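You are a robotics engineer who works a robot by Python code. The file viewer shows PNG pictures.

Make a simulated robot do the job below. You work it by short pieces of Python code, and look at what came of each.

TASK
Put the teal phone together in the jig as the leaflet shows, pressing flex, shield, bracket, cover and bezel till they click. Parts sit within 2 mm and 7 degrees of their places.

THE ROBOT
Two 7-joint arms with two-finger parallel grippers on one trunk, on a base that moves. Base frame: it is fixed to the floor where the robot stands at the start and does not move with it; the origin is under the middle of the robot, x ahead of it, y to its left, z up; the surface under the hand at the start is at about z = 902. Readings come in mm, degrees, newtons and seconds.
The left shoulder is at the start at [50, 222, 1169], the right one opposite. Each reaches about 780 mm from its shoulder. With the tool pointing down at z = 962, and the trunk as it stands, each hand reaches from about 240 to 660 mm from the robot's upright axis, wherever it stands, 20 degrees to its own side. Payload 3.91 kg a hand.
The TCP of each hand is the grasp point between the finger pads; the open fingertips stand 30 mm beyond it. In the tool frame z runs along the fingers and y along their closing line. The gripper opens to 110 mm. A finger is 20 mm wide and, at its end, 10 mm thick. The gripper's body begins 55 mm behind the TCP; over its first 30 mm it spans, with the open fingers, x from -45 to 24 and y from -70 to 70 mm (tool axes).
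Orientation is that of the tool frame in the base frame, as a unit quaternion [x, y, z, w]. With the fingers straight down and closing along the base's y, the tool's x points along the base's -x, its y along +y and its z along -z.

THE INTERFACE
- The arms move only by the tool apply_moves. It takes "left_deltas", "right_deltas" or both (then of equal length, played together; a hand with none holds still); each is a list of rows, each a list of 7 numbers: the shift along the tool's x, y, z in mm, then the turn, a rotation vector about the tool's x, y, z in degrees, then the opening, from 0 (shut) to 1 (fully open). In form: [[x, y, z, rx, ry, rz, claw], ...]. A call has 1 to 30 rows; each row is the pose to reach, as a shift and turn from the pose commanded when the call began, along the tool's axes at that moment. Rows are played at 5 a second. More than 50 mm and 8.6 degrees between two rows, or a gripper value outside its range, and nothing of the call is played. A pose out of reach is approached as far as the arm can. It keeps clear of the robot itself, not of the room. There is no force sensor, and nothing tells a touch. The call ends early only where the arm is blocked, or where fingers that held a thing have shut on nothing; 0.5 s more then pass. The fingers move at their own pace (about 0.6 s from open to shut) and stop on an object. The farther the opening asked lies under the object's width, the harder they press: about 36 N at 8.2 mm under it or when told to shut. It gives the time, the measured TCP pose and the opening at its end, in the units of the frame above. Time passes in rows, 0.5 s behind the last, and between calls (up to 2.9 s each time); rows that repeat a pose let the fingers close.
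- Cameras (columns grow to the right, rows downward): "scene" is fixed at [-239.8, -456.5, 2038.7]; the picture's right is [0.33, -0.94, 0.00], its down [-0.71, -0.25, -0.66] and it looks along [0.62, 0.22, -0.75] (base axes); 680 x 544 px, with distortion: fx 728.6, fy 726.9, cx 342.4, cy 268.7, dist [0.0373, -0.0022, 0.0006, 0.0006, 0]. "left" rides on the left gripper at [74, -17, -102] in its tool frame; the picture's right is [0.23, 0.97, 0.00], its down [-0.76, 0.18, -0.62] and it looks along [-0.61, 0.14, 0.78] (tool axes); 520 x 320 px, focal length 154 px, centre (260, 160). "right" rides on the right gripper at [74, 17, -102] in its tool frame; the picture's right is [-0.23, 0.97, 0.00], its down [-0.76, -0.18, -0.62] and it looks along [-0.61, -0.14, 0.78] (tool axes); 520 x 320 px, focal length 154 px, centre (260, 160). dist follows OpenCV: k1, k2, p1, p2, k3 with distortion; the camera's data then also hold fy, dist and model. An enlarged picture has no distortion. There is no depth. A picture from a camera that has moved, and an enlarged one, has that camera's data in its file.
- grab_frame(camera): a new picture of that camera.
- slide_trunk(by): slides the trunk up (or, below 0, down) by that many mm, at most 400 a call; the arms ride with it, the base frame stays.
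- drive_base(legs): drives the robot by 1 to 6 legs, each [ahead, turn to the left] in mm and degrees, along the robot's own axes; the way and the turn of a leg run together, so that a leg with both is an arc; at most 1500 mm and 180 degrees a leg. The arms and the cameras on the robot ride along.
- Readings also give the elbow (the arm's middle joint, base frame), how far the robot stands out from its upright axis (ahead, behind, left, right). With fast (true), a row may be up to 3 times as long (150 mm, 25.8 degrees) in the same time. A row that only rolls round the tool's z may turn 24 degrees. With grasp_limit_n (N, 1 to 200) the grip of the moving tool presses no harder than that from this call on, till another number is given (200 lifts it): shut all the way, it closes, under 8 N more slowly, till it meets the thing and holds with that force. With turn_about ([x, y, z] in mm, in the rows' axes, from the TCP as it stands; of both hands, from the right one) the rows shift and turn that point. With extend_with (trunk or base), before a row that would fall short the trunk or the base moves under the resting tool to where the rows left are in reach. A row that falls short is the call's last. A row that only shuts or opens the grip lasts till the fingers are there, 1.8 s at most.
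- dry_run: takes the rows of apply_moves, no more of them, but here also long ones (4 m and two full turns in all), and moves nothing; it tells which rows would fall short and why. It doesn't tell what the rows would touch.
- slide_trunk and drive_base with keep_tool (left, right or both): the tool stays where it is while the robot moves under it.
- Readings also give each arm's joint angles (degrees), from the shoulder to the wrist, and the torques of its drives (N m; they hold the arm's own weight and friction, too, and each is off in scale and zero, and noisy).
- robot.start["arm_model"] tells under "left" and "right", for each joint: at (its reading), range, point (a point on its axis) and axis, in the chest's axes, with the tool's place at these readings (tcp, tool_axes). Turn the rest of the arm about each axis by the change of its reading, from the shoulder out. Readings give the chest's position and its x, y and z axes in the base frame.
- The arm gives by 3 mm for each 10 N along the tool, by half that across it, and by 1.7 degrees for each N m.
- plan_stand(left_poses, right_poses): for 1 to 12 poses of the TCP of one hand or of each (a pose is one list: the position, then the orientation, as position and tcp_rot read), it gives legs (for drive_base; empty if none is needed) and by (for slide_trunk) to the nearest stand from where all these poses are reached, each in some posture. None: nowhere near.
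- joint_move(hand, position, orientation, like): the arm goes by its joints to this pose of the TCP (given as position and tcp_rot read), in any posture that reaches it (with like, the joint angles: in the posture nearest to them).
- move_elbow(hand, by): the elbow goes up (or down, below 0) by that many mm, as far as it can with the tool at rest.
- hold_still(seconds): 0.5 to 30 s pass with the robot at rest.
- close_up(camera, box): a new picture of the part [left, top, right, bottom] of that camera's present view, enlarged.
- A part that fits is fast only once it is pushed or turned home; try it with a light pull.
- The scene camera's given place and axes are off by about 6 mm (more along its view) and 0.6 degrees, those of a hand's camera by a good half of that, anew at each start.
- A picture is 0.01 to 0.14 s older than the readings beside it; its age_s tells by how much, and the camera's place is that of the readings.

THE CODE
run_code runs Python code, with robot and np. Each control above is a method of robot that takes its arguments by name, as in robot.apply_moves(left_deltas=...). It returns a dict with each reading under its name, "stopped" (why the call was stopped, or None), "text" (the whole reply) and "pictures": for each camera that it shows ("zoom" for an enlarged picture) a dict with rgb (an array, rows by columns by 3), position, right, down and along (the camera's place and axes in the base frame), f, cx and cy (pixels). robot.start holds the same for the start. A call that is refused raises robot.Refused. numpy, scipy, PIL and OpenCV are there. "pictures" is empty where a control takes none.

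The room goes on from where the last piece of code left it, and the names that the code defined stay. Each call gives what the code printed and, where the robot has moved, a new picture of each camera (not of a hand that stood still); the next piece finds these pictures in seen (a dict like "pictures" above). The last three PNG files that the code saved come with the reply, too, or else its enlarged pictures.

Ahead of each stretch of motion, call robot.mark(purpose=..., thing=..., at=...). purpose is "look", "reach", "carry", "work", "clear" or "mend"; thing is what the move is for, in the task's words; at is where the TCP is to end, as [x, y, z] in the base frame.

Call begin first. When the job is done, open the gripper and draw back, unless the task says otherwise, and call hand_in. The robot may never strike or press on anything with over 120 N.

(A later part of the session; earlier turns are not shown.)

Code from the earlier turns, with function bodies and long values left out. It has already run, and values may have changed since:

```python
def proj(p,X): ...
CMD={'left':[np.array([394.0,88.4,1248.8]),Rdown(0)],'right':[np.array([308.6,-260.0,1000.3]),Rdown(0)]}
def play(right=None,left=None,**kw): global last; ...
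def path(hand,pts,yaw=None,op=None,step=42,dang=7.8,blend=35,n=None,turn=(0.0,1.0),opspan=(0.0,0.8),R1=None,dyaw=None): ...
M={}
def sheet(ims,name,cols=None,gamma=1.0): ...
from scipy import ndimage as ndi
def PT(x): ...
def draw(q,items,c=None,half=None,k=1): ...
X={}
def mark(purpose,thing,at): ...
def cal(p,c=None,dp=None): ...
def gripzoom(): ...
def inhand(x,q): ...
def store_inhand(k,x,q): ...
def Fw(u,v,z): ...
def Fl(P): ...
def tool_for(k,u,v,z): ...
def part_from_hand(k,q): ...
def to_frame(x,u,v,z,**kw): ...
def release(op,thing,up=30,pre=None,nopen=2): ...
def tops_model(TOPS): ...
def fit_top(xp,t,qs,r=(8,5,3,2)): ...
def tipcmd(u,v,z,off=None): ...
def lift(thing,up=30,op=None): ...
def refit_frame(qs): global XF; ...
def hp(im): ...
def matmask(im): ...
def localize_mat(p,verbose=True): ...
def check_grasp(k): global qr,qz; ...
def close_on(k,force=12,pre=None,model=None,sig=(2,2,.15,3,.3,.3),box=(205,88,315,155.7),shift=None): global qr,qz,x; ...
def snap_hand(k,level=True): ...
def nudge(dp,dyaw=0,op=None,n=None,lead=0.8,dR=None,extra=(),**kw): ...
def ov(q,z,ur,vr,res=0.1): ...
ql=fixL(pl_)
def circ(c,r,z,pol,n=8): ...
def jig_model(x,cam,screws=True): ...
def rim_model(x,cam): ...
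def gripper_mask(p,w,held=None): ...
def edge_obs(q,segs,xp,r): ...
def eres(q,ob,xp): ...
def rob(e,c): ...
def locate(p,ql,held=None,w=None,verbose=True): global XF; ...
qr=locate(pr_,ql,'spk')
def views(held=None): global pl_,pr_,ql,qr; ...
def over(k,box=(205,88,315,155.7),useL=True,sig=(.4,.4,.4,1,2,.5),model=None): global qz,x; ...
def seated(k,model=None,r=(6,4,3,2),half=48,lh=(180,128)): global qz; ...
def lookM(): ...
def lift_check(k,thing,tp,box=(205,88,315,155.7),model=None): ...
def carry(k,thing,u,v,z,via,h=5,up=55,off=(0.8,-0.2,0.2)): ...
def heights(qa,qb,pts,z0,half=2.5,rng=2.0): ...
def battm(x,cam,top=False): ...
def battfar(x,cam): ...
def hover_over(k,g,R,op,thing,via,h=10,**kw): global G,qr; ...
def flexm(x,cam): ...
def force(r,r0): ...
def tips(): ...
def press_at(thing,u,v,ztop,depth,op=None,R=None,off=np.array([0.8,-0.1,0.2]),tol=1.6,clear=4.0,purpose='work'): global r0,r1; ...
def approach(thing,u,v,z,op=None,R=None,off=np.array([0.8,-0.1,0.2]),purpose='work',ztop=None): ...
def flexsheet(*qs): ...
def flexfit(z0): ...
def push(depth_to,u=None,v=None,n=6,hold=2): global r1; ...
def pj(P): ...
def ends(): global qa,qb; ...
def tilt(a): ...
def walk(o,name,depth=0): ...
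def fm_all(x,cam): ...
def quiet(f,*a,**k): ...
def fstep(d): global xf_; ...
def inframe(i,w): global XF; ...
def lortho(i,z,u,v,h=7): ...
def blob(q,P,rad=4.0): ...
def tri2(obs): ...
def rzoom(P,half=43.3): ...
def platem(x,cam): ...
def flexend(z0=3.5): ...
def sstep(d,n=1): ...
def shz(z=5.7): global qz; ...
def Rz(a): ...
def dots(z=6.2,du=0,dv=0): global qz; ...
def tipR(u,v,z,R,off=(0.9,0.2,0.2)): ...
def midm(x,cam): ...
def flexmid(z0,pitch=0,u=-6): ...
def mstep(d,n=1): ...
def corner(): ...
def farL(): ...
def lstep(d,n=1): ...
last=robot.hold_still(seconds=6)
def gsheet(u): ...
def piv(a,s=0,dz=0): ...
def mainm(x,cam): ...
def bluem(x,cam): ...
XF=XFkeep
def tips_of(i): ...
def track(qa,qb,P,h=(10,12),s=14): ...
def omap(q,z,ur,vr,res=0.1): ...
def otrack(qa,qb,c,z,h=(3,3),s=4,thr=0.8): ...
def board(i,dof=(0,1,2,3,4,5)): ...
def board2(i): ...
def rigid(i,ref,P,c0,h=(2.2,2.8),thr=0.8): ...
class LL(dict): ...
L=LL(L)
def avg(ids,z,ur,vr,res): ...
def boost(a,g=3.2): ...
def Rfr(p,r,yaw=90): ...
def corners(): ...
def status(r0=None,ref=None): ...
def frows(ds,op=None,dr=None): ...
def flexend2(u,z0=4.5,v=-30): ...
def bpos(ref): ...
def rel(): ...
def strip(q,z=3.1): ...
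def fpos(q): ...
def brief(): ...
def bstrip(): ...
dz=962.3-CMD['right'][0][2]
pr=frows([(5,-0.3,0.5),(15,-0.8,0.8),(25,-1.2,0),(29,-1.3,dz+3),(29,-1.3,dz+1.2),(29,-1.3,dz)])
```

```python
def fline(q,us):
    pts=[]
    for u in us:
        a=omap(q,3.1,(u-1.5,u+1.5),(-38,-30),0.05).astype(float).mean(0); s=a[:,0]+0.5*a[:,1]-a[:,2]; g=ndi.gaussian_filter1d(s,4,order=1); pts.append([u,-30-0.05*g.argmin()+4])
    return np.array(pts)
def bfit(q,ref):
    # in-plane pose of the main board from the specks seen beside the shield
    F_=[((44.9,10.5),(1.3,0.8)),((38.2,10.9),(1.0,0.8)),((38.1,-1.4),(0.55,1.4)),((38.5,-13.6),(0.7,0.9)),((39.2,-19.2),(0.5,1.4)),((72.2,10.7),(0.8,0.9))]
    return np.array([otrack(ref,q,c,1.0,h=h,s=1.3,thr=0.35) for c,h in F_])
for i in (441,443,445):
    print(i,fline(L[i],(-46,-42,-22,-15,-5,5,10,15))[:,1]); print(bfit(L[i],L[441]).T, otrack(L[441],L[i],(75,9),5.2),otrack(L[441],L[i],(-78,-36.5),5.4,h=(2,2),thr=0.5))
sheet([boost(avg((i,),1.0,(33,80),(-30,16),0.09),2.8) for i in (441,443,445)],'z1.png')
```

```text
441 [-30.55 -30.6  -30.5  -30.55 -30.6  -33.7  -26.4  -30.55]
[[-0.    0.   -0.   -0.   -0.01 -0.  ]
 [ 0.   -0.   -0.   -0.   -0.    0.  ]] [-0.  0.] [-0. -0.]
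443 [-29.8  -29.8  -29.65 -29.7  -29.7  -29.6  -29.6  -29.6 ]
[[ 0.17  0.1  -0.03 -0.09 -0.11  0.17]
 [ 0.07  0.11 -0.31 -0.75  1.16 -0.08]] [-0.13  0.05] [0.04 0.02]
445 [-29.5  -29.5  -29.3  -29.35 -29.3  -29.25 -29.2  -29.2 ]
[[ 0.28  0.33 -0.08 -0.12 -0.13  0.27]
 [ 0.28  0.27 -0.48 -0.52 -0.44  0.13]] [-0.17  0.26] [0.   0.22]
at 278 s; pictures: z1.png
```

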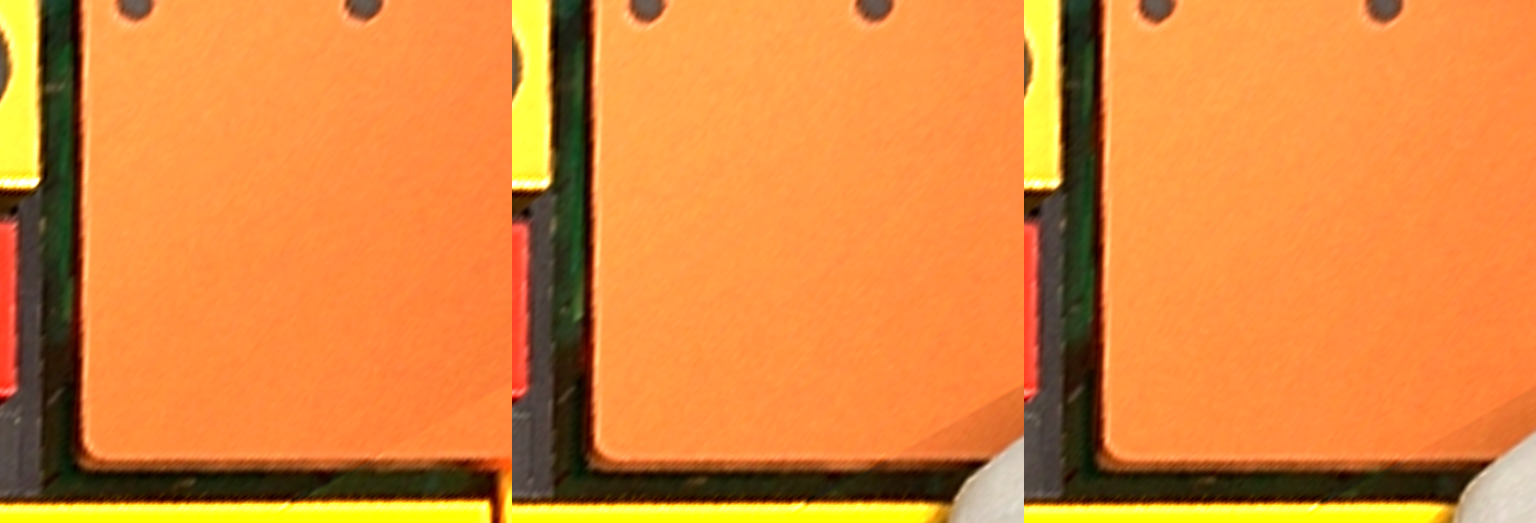

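```python
def fl(): 
    p=fline(ql,(-46,-42,-22,-15,-5,5,10,15)); print('   flex v',p[:,1],'board',bfit(ql,L[441])[[0,1,5]].round(2).tolist())
mark('clear','flex',CMD['right'][0]+[0,0,5])
quiet(play,right=frows([(0,-0.5,1.0),(0,-0.7,2.2),(0,-0.7,3.6),(0,-0.7,5.0)])); brief(); fl(); bstrip()
```

```text
# 448 lag [ 0.76 -0.66 -0.43] B [ 18.9 -33.    6.1] A z 7.9 frame [0.96 0.11] main near [0.87 0.63] far [ 1.11 -0.02] flex u -6.00 v [-25.75 -25.45]
   flex v [-30.   -29.95 -29.8  -29.85 -29.85 -29.8  -29.8  -29.8 ] board [[0.32, 0.22], [0.42, 0.03], [0.24, 0.2]]
at 279 s; pictures: scene, right, z2.png
```

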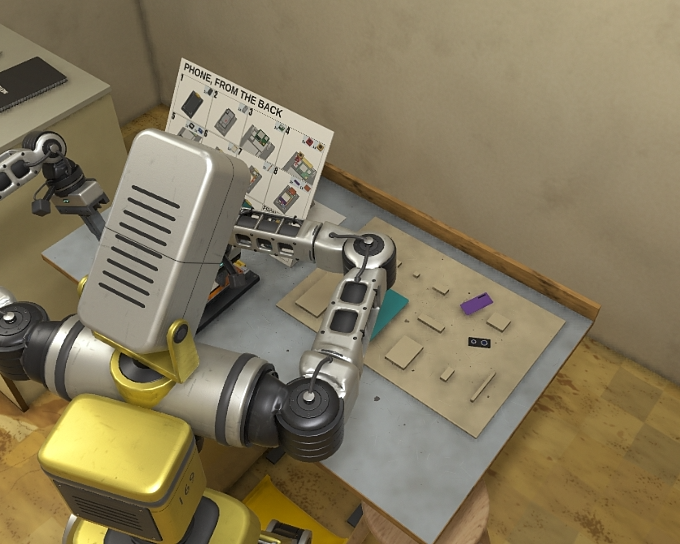

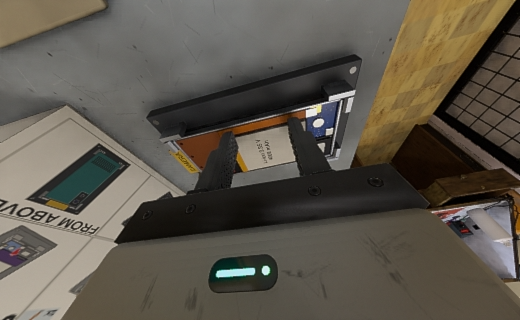

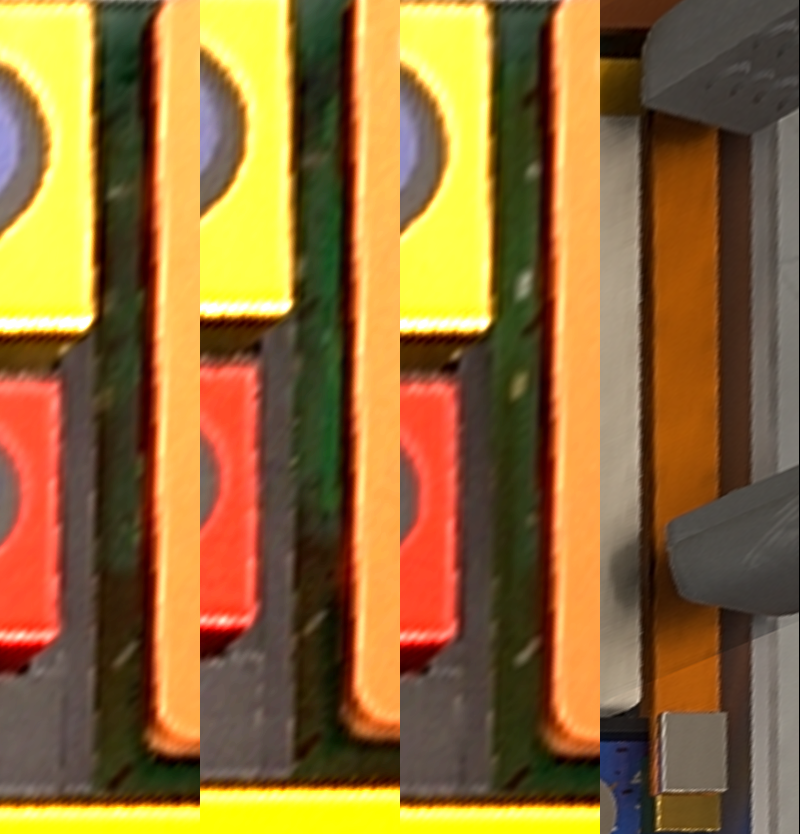

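```python
A_=corners()[0]; print(A_)
du=-61.9-(A_[0]+2.1)-0.4; dz=3.3-(A_[2]-1.75)
pr=frows([(du*0.15,0,0,-0.5),(du*0.5,0,0,-1.5),(du*0.85,0,-0.3,-3),(du,0,dz*0.4,-4),(du,0,dz*0.8,-4),(du,0,dz,-4)])
mark('work','flex',pr[-1][0]); quiet(play,right=pr); brief(); fl(); print(corners()); bstrip()
```

```text
[-31.33 -32.92   7.94]
# 450 lag [0.88 0.23 0.45] B [-11.6 -32.1   6. ] A z 4.1 frame [0.89 0.14] main near [0.84 0.67] far [ 1.32 -0.03] flex u -6.00 v [-25.7 -25.6]
   flex v [-29.95 -29.95 -29.85 -29.9  -33.15 -29.15 -29.65 -29.75] board [[0.21, 0.3], [0.32, 0.18], [0.2, 0.15]]
[[-61.88 -32.08   4.06]
 [-11.61 -32.1    5.98]]
at 280 s; pictures: scene, right, z2.png
```

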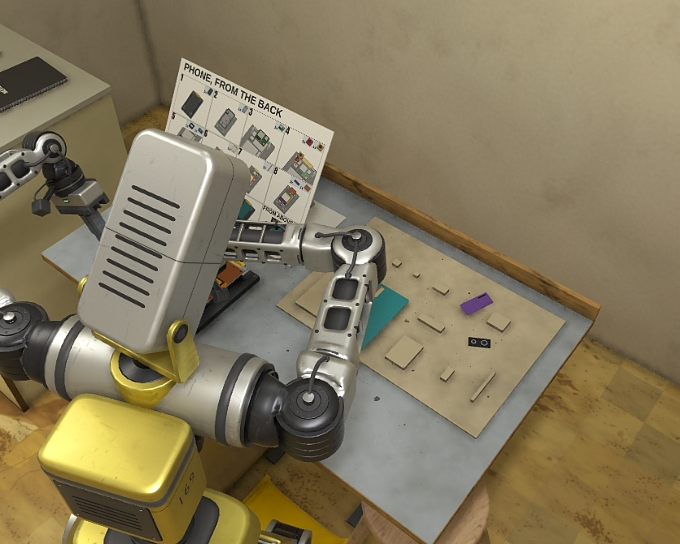

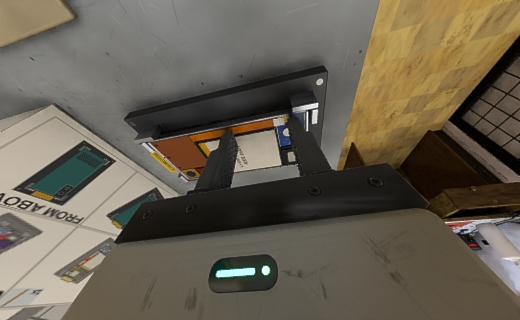

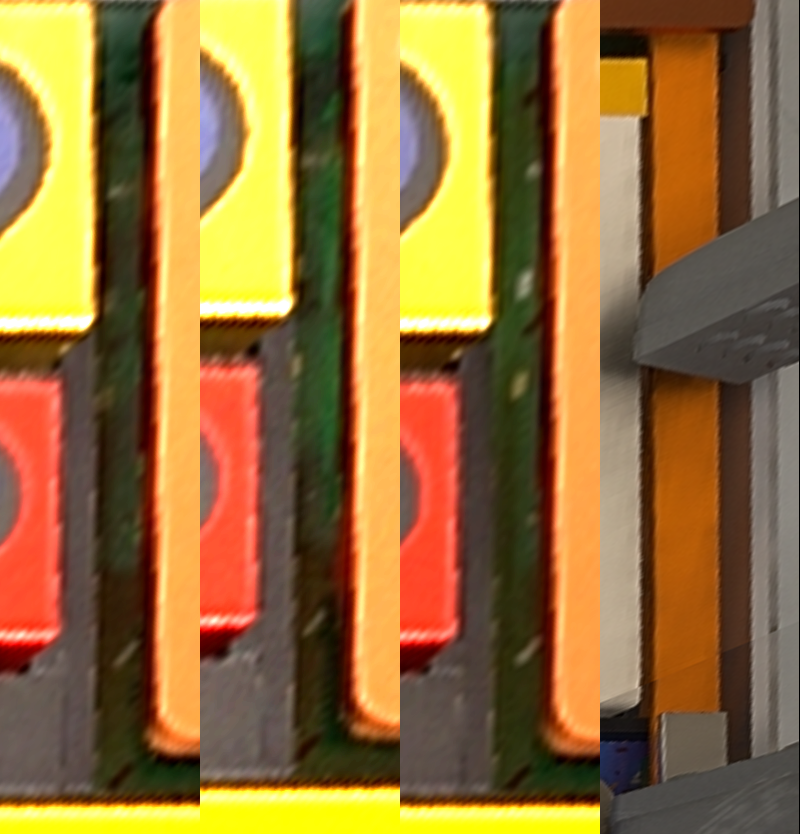

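```python
quiet(play,right=frows([(0.3,-0.6,-0.8),(0.8,-0.8,-1.1),(1.5,-0.8,-1.1)])); brief(); print(corners()[0]); r_f2=last
quiet(play,right=frows([(0.8,0,0),(1.6,0,0)])); brief(); fl(); print(corners()[0],PT(XF)[0].T@force(last,r_f2)); bstrip()
```

```text
# 452 lag [0.18 0.19 0.44] B [-10.9 -32.9   4.8] A z 3.0 frame [1.01 0.12] main near [0.88 0.57] far [1.18 0.06] flex u -5.95 v [-25.75 -25.6 ]
[-61.14 -32.91   2.97]
# 454 lag [-0.04  0.09  0.36] B [ -9.5 -33.    4.8] A z 2.9 frame [0.88 0.14] main near [0.82 0.63] far [-2.19  0.07] flex u -5.80 v [-26.1  -25.75]
   flex v [-30.4  -30.35 -30.2  -30.2  -32.5  -28.15 -26.45 -29.95] board [[0.27, 0.19], [0.21, 0.17], [0.22, 0.17]]
[-59.83 -33.01   2.88] [ 0.79 -0.56  0.4 ]
at 282 s; pictures: scene, z2.png
```

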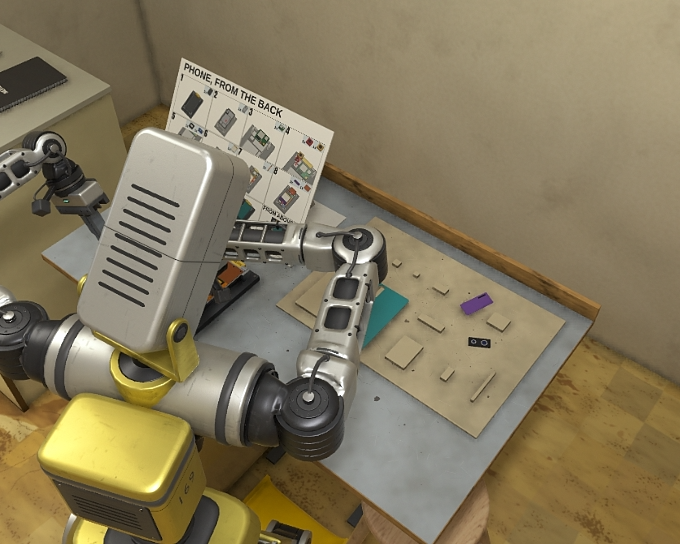

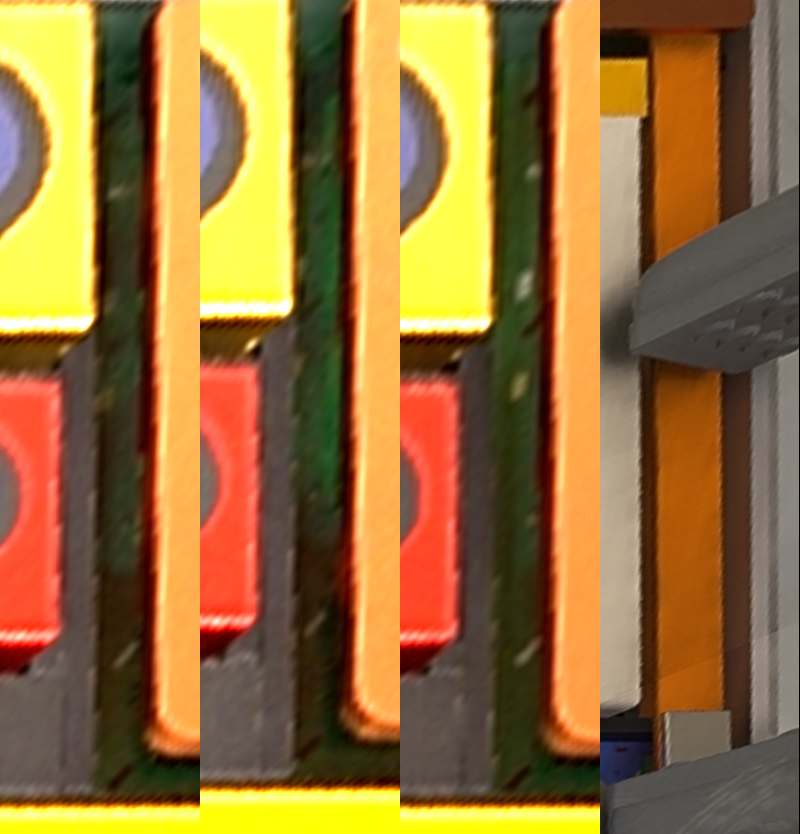

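```python
quiet(play,right=frows([(0.6,0,0),(1.2,0,0)])); brief(); fl(); print(corners()[0],PT(XF)[0].T@force(last,r_f2)); bstrip()
```

```text
# 456 lag [-0.8   0.23  0.53] B [ -8.9 -32.8   4.9] A z 3.1 frame [0.96 0.16] main near [1.   0.43] far [nan nan] flex u -5.55 v [-26.5  -25.95]
   flex v [-30.8  -30.75 -30.55 -30.5  -30.5  -33.6  -26.6  -30.2 ] board [[0.45, 0.13], [0.48, -0.07], [nan, nan]]
[-59.73 -32.88   3.11] [ 4.1  -0.6   0.59]
at 282 s; pictures: scene, z2.png
```

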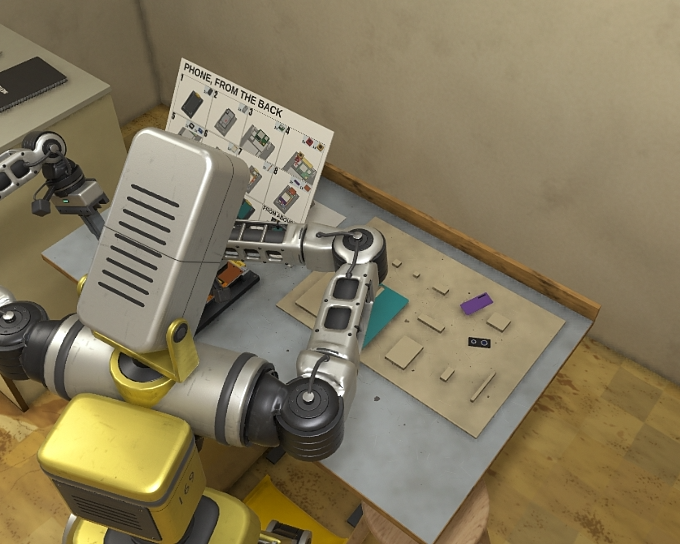

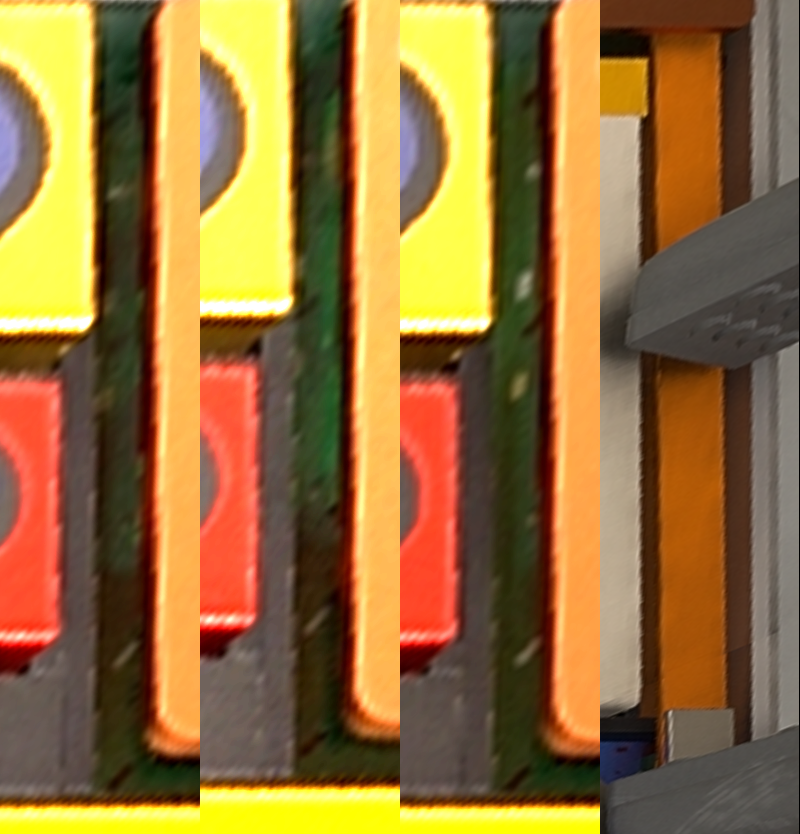

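```python
L['g']=ql
pr=frows([(-0.1,0,1.0),(-0.2,0,2.0),(-0.2,0,2.6)]); mark('work','flex',pr[-1][0])
quiet(play,right=pr); brief(); fl(); print(corners()[0],PT(XF)[0].T@force(last,r_f2)); print(flexend2(-54.5,3.8))
sheet([boost(avg(s,1.0,(32,82),(6,18),0.06)) for s in ((449,451,453),('g',),(len(M)-2,))]+[omap(q,3.1,(-65,40),(-44,-19),0.126) for q in (L['g'],ql)],'z2.png')
```

```text
# 458 lag [ 0.55 -0.9   0.22] B [ -7.7 -34.    7.2] A z 5.4 frame [0.95 0.12] main near [0.92 0.54] far [nan nan] flex u -3.20 v [-29.65 -26.85]
   flex v [-33.7  -33.65 -33.3  -33.   -32.55 -32.4  -26.45 -31.5 ] board [[0.44, 0.13], [0.45, 0.01], [nan, nan]]
[-58.48 -33.97   5.39] [ 1.61 -1.02  1.9 ]
 fit [498.27 115.17 933.2  -18.81   0.05   0.65] sd [0.05 0.08 0.09 0.2  0.19 0.23] n/med [(15, 0.14), (26, 0.2)]
[-53.48 -30.7    5.  ]
at 283 s; pictures: scene, z2.png
```

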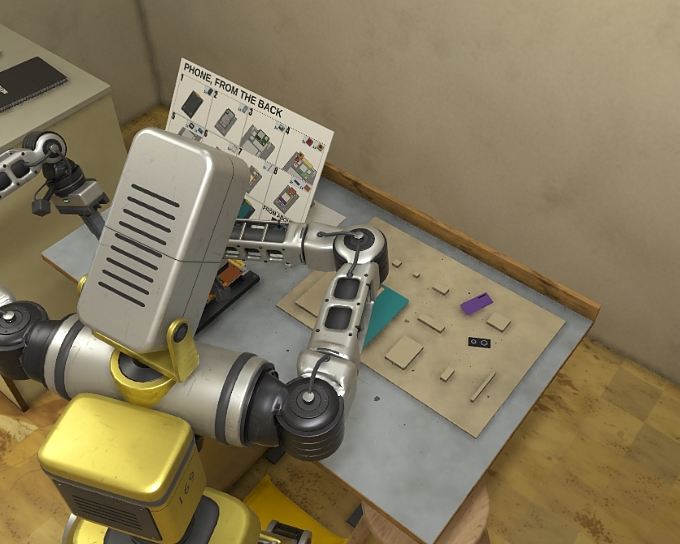

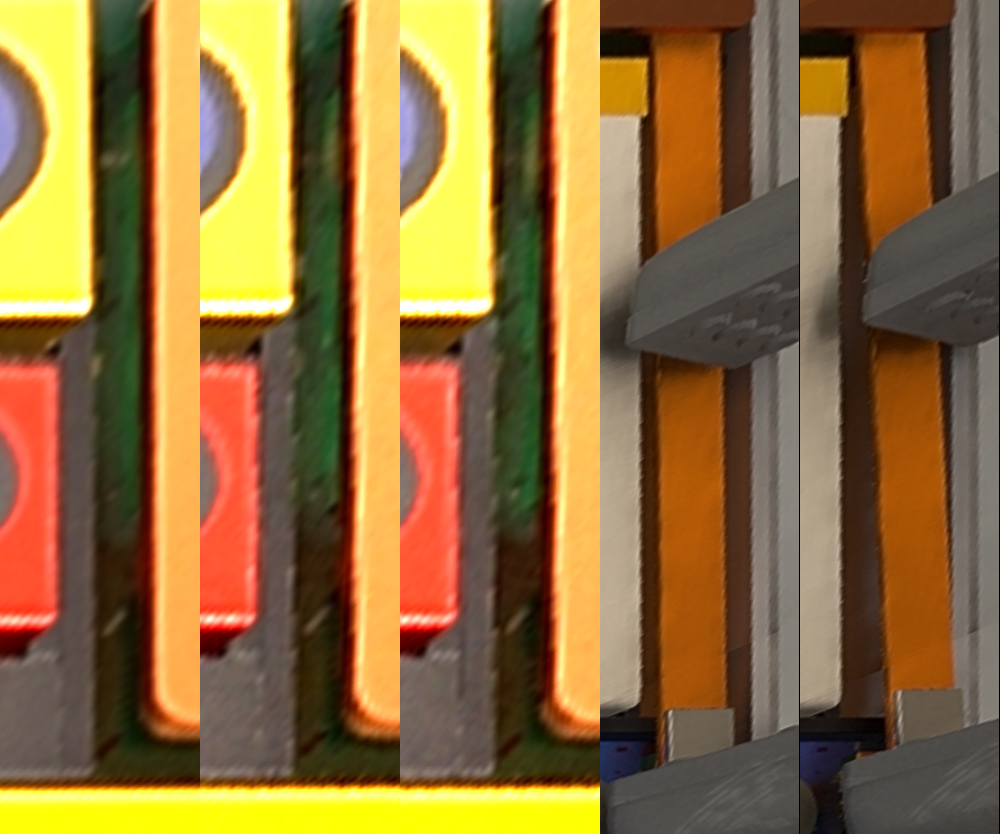

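```python
L['flat']=ql
def st():
    quiet(views); RF=PT(XF)[0]; C=corners(); p=fline(ql,(-46,-42,-22,15,25)); k=np.polyfit(p[:,0],p[:,1],1)
    e=quiet(flexend2,C[0][0]+5,max(2.6,C[0][2]-0.4),-30.5); b=bfit(ql,L['flat'])[[0,1,5]]
    print('#',len(M)-2,'lag',(RF.T@(qr['tp']-CMD['right'][0])).round(2),'F',(RF.T@force(last,r_f2)).round(1),'A',C[0].round(2),'Bz %.1f'%C[1][2],'end',None if e is None else e.round(2),'app v mid %.2f'%np.polyval(k,-6),'board',b.round(2).tolist())
    return len(M)-2
import io,contextlib
def quiet(f,*a,**k):
    with contextlib.redirect_stdout(io.StringIO()): return f(*a,**k)
mark('work','flex',CMD['right'][0]-[0,0,3]); ids=[]
quiet(play,right=frows([(0.35,0.3,0),(0.7,0.6,-0.1)])); ids.append(st())
quiet(play,right=frows([(-0.15,0,-0.4),(-0.3,0,-0.8)])); ids.append(st())
def strips(ids): sheet([boost(avg(s,1.0,(32,82),(6,18),0.06)) for s in [('flat',)]+[(i,) for i in ids]]+[omap(L[i],3.1,(-65,40),(-44,-19),0.126) for i in ids],'z2.png')
strips(ids)
```

```text
# 459 lag [-0.06 -0.78  0.77] F [ 1.9 -0.5  0.8] A [-58.39 -33.29   5.81] Bz 7.7 end [-53.46 -30.5    5.07] app v mid -32.29 board [[-0.0, 0.0], [0.06, -0.05], [nan, nan]]
# 461 lag [ 0.4  -0.15  1.13] F [ 2.2 -0.6  0.1] A [-58.21 -32.66   5.4 ] Bz 7.2 end [-53.41 -30.61   4.94] app v mid -32.18 board [[-0.09, 0.1], [0.07, -0.01], [0.16, 0.03]]
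at 284 s; pictures: scene, z2.png
```

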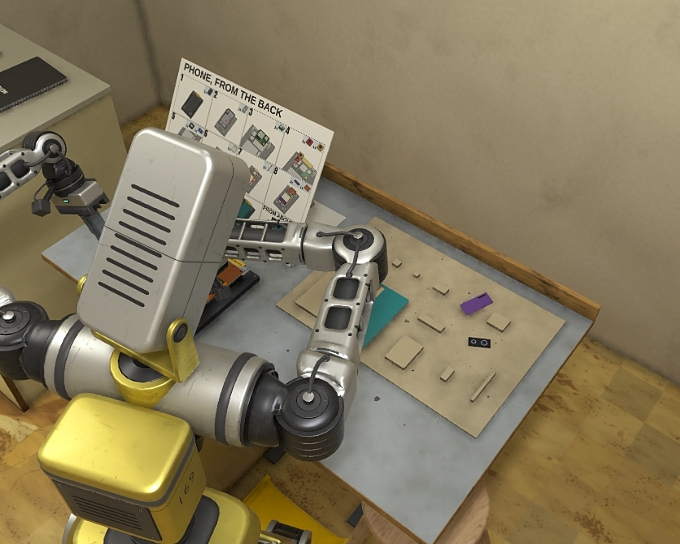

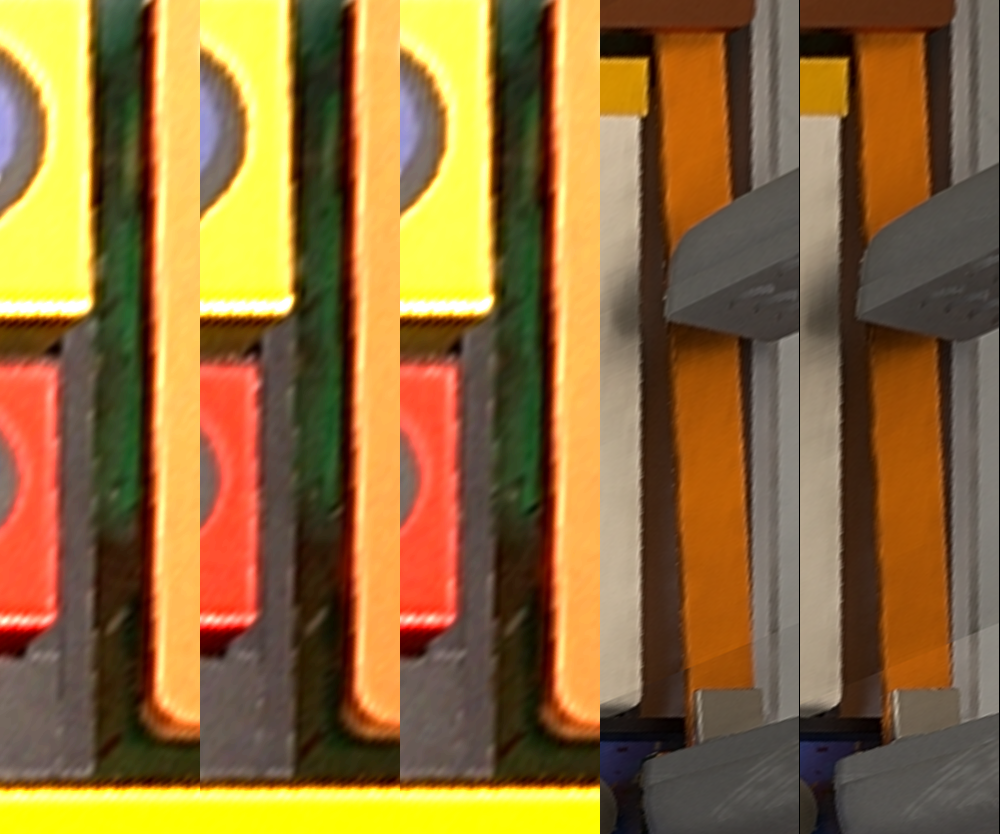

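```python
ids=[]
for _ in range(2):
    quiet(play,right=frows([(0,0,-0.35),(0,0,-0.7)])); ids.append(st())
strips(ids)
```

```text
# 463 lag [ 0.34 -0.62  0.72] F [ 2.8 -2.8  1. ] A [-58.26 -33.1    4.28] Bz 6.1 end [-53.39 -31.19   3.43] app v mid -31.50 board [[0.06, -0.11], [0.01, 0.01], [-0.79, 0.05]]
# 465 lag [ 0.44 -0.4   0.92] F [ 2.6 -0.3 -0.4] A [-58.16 -32.89   3.79] Bz 5.6 end [-53.37 -31.22   3.48] app v mid -31.25 board [[0.08, -0.09], [0.02, 0.0], [-0.77, 0.54]]
at 285 s; pictures: scene, z2.png
```

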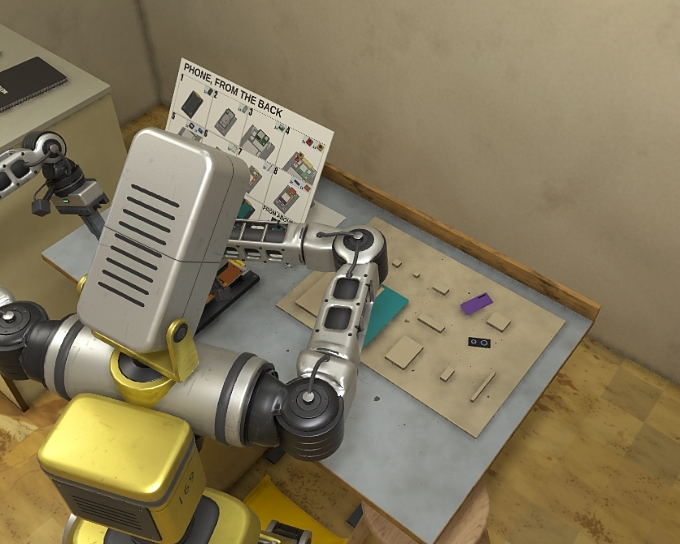

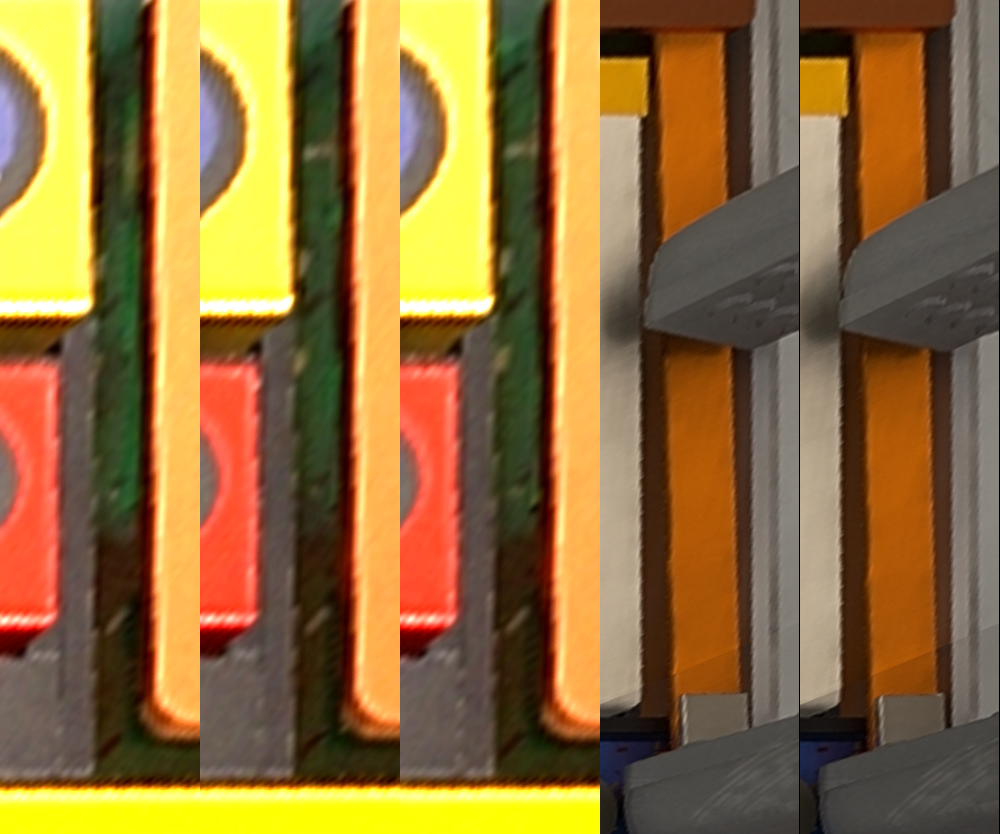

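```python
RW=Rfr(12,0.5)
tgt=(33,-22.9,10.2); e=tipR(*tgt,RW,off=(0.6,-0.4,0)); mark('mend','flex',tipR(33,-22.9,7.5,RW,off=(0,0,0)))
p0=CMD['right'][0]; RF=PT(XF)[0]
pr=path('right',[p0+RF@[-3,0,1.5],p0+RF@[-3,0,12],e+[0,0,8],e+[0,0,1.5]],R1=RW,op=66,turn=(0.2,0.8),opspan=(0.2,0.7),blend=8,step=20)+[(e,RW,66/110)]
for p,R,o in pr: print(np.round(Fl(p+R.apply([0,0,30])),1),round(o*110))
play(right=pr); status(); r_free=last; L['flat']=ql
```

```text
[-36.3 -22.9  10.7] 50
[-28.2 -22.9  18.1] 51
[-10.2 -22.8  18.1] 58
[  7.8 -22.8  18.2] 65
[ 23.5 -22.7  18.2] 66
[ 32.3 -22.7  15.4] 66
[ 32.3 -22.7  11.7] 66
[ 32.3 -22.7  10.2] 66
right t 287.1 pos [579.8  88.9 969. ] cmd [580.13  88.54 967.74] yaw 70.74 (cmd 70.81) tilt [ 3.34 11.45] w 64.3 stop None
   q [91.1, 5.0, -94.2, 87.2, 89.0, -74.2, 14.2] tau [12.09, 0.65, 5.74, 0.33, -0.12, 0.24, 0.06] elb [522.7, -232.4, 1173.6]
located [(121, 0.16), (60, 0.11), (79, 0.26), (10, 0.09)] tool [580.41  88.48 967.54] yaw 70.75 - cmd [ 0.28 -0.05 -0.21] frame in jig [0.43 0.39] 0.03
tips [ 32.52 -22.69   9.98] corners [[0.3, -32.2, 8.0], [64.6, -32.2, 7.3]] w 64.3
flex plate [ 1.53 -1.36] board far [0.83 0.15] jig [0.65 0.01] shield [0.97 0.11]
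at 287 s; pictures: scene, right, z1.png, z2.png
```

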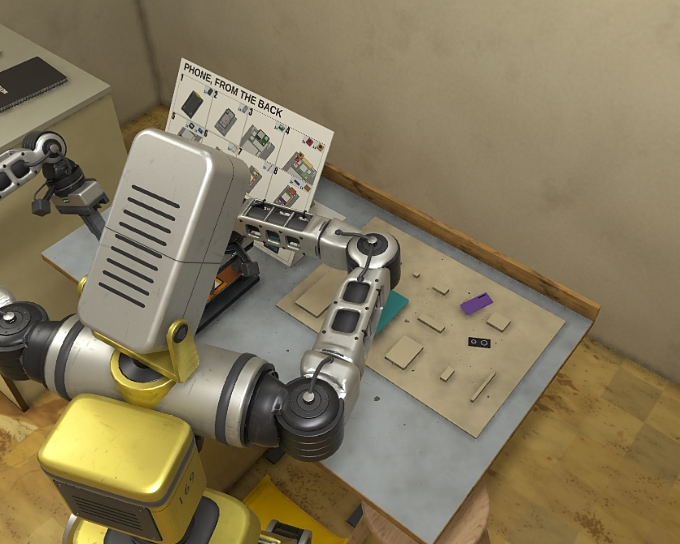

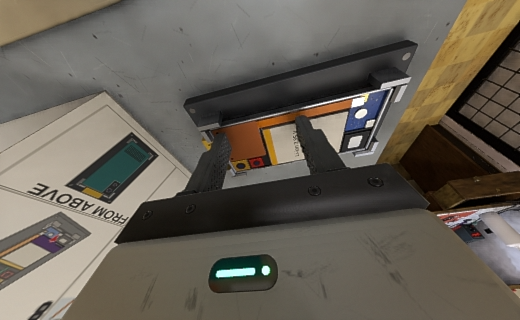

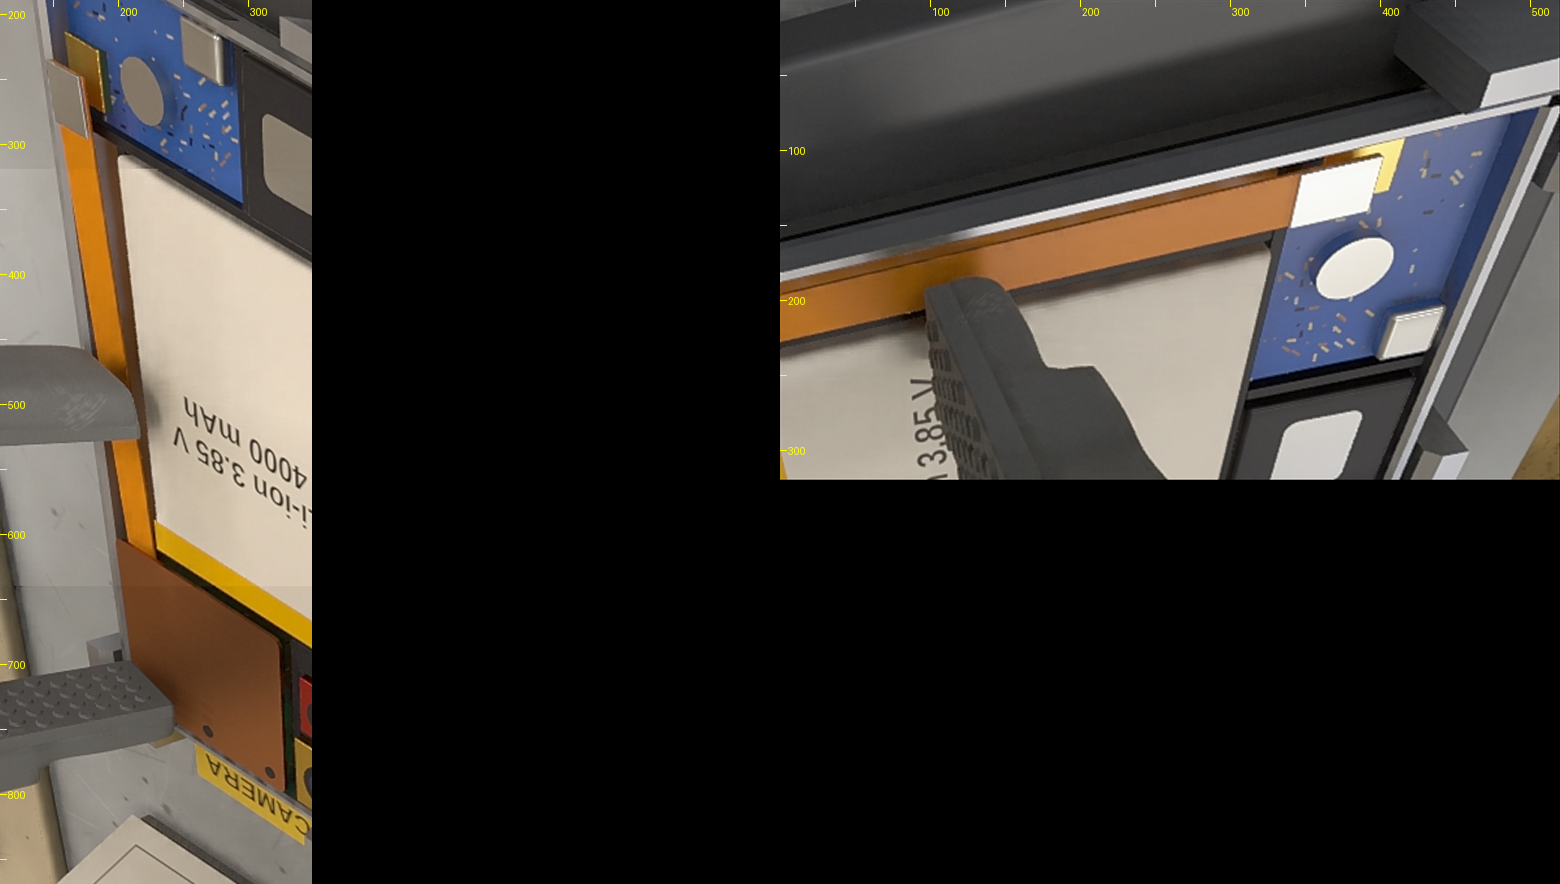

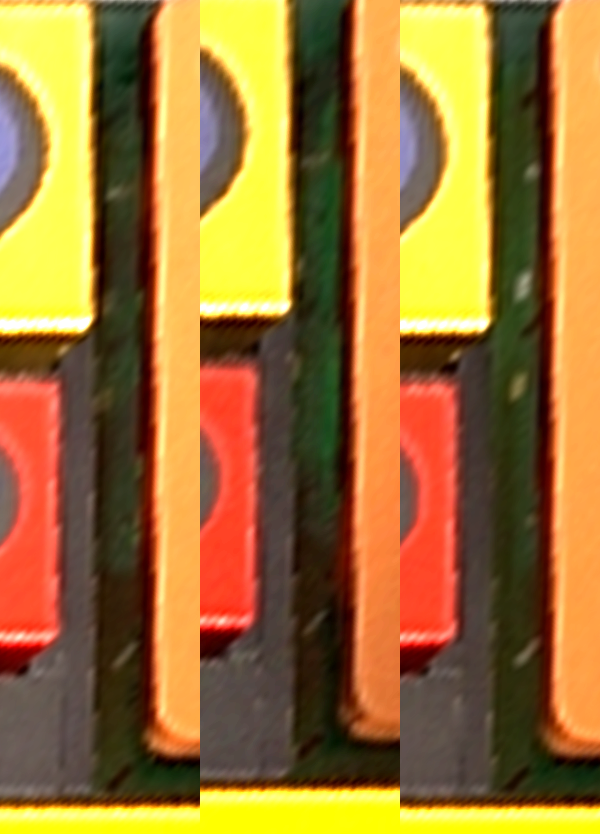

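```python
def sh():
    quiet(views); RF=PT(XF)[0]; C=corners(); p=fline(ql,(-46,-42,-32,-22,15,25)); k=np.polyfit(p[:,0],p[:,1],1)
    fr_=otrack(L['flat'],ql,(69,26),4.6,h=(6,6))
    s=[(otrack(L['flat'],ql,c,5.2,h=h,thr=0.6)-fr_).round(2).tolist() for c,h in (((74.5,9),(2.6,2.6)),((74.5,-11),(2.6,2.6)),((35.5,12.5),(2.2,1.8)),((35.5,-34.5),(2,1.6)))]
    print('#',len(M)-2,'lag',(RF.T@(qr['tp']-CMD['right'][0])).round(2),'F',(RF.T@force(last,r_free)).round(1),'A,B',C.round(1).tolist(),'app v mid %.2f'%np.polyval(k,-6),'shield',s,'frame',fr_)
    sheet([draw(ql,[],Fw(5,-20,4),(120,340),1.2)]+[boost(avg(s,1.0,(32,82),(6,18),0.06)) for s in (('flat',),(len(M)-2,))],'z2.png')
pr=frows([(0.6,-0.3,-1.2),(1.0,-0.4,-2.3),(1.5,-0.4,-4),(2,-0.4,-5.6)]); mark('work','shield',pr[1][0])
quiet(play,right=pr); sh()
```

```text
# 469 lag [-0.25 -0.4   2.79] F [ 1.3  0.  -5.6] A,B [[2.1, -32.9, 5.2], [66.2, -32.9, 4.9]] app v mid -32.11 shield [[-0.06, 0.06], [-0.08, 0.11], [0.03, -0.12], [0.04, 0.1]] frame [-0.13  0.04]
at 288 s; pictures: scene, z2.png
```

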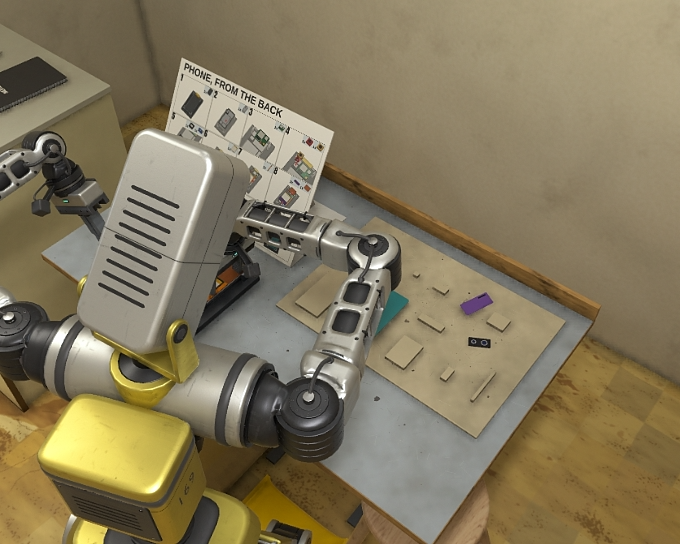

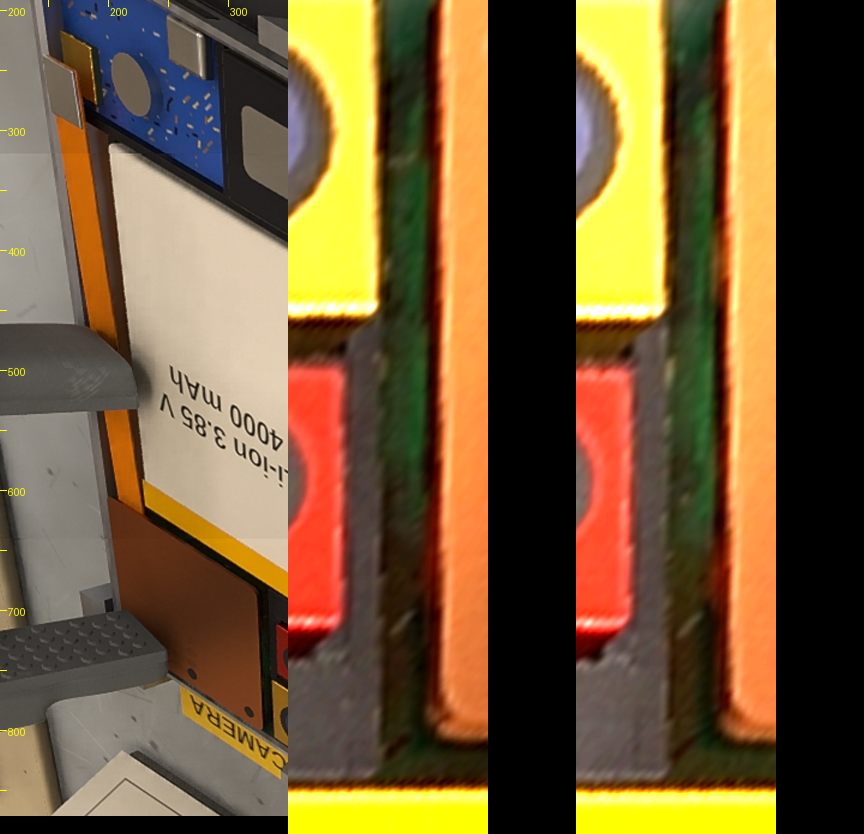

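```python
quiet(play,right=frows([(0.8,0,-3.5,0.4),(1.6,0,-7,0.8),(2.4,0,-10.5,1.2)])); sh()
```

```text
# 471 lag [-3.17 -0.51 12.9 ] F [  6.    6.4 -25. ] A,B [[0.5, -32.7, 5.0], [66.3, -32.7, 4.3]] app v mid -32.22 shield [[-0.09, 0.09], [-0.23, 0.29], [0.19, -0.4], [-0.01, 0.15]] frame [ 0.31 -0.17]
at 289 s; pictures: scene, z2.png
```

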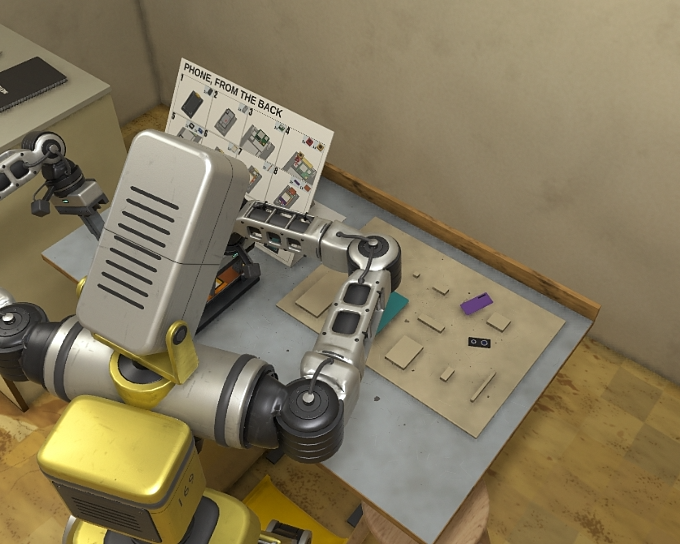

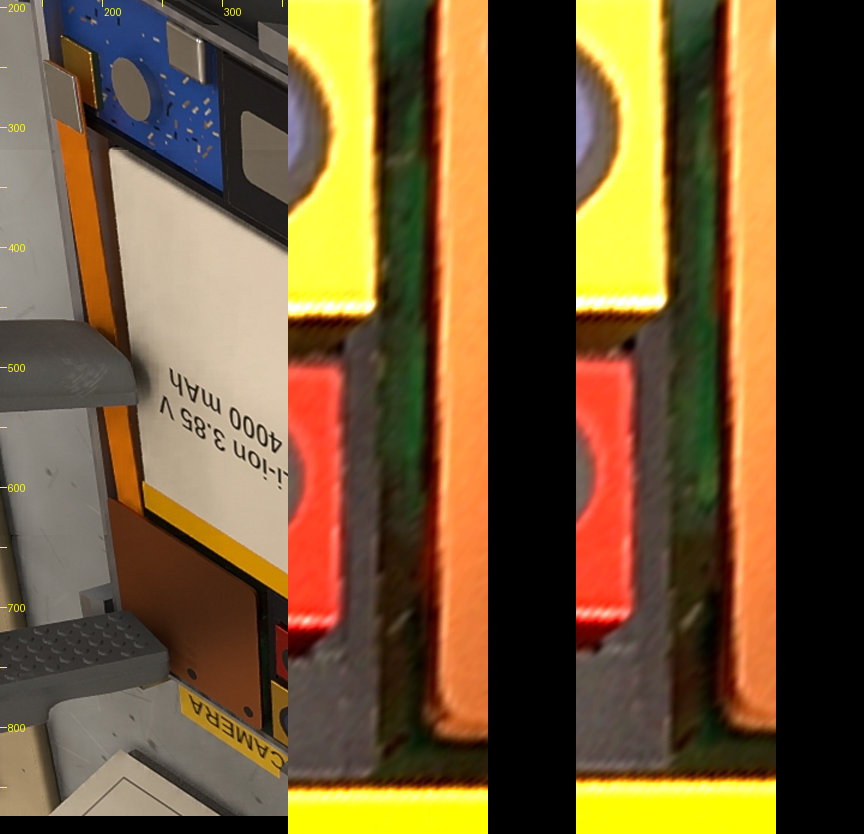

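```python
P0=X['purple'][:3]; cand=[]
for k,p in M.items():
    if k[0]!='r': continue
    try: q=cal(p)
    except Exception as e: continue
    d=np.dot(P0-q['position'],q['along'])
    if d<=0: continue
    uv=proj(q,P0); H,W=q['rgb'].shape[:2]
    if 30<uv[0]<W-30 and 30<uv[1]<H-10 and np.linalg.norm(P0-q['position'])<330: cand.append((k,q,uv,np.linalg.norm(P0-q['position'])))
print([(k,uv.round(),round(d)) for k,q,uv,d in cand])
sheet([draw(q,[],P0,(110,80),1.8) for k,q,uv,d in cand[:16]],'z1.png',cols=4,gamma=0.8)
```

```text
[('r26', array([329., 555.]), 287), ('r27', array([310., 575.]), 277), ('r28', array([310., 576.]), 278), ('r37', array([292., 129.]), 178), ('r38', array([261., 127.]), 170), ('r39', array([262., 131.]), 170), ('r61', array([837., 624.]), 236), ('r62', array([623., 575.]), 223), ('r63', array([623., 575.]), 223), ('r64', array([607., 593.]), 216), ('r65', array([606., 592.]), 216), ('r81', array([1068.,  619.]), 286), ('r242', array([599., 541.]), 217), ('r243', array([590., 554.]), 209), ('r244', array([590., 553.]), 209)]
at 289 s; pictures: z1.png
```

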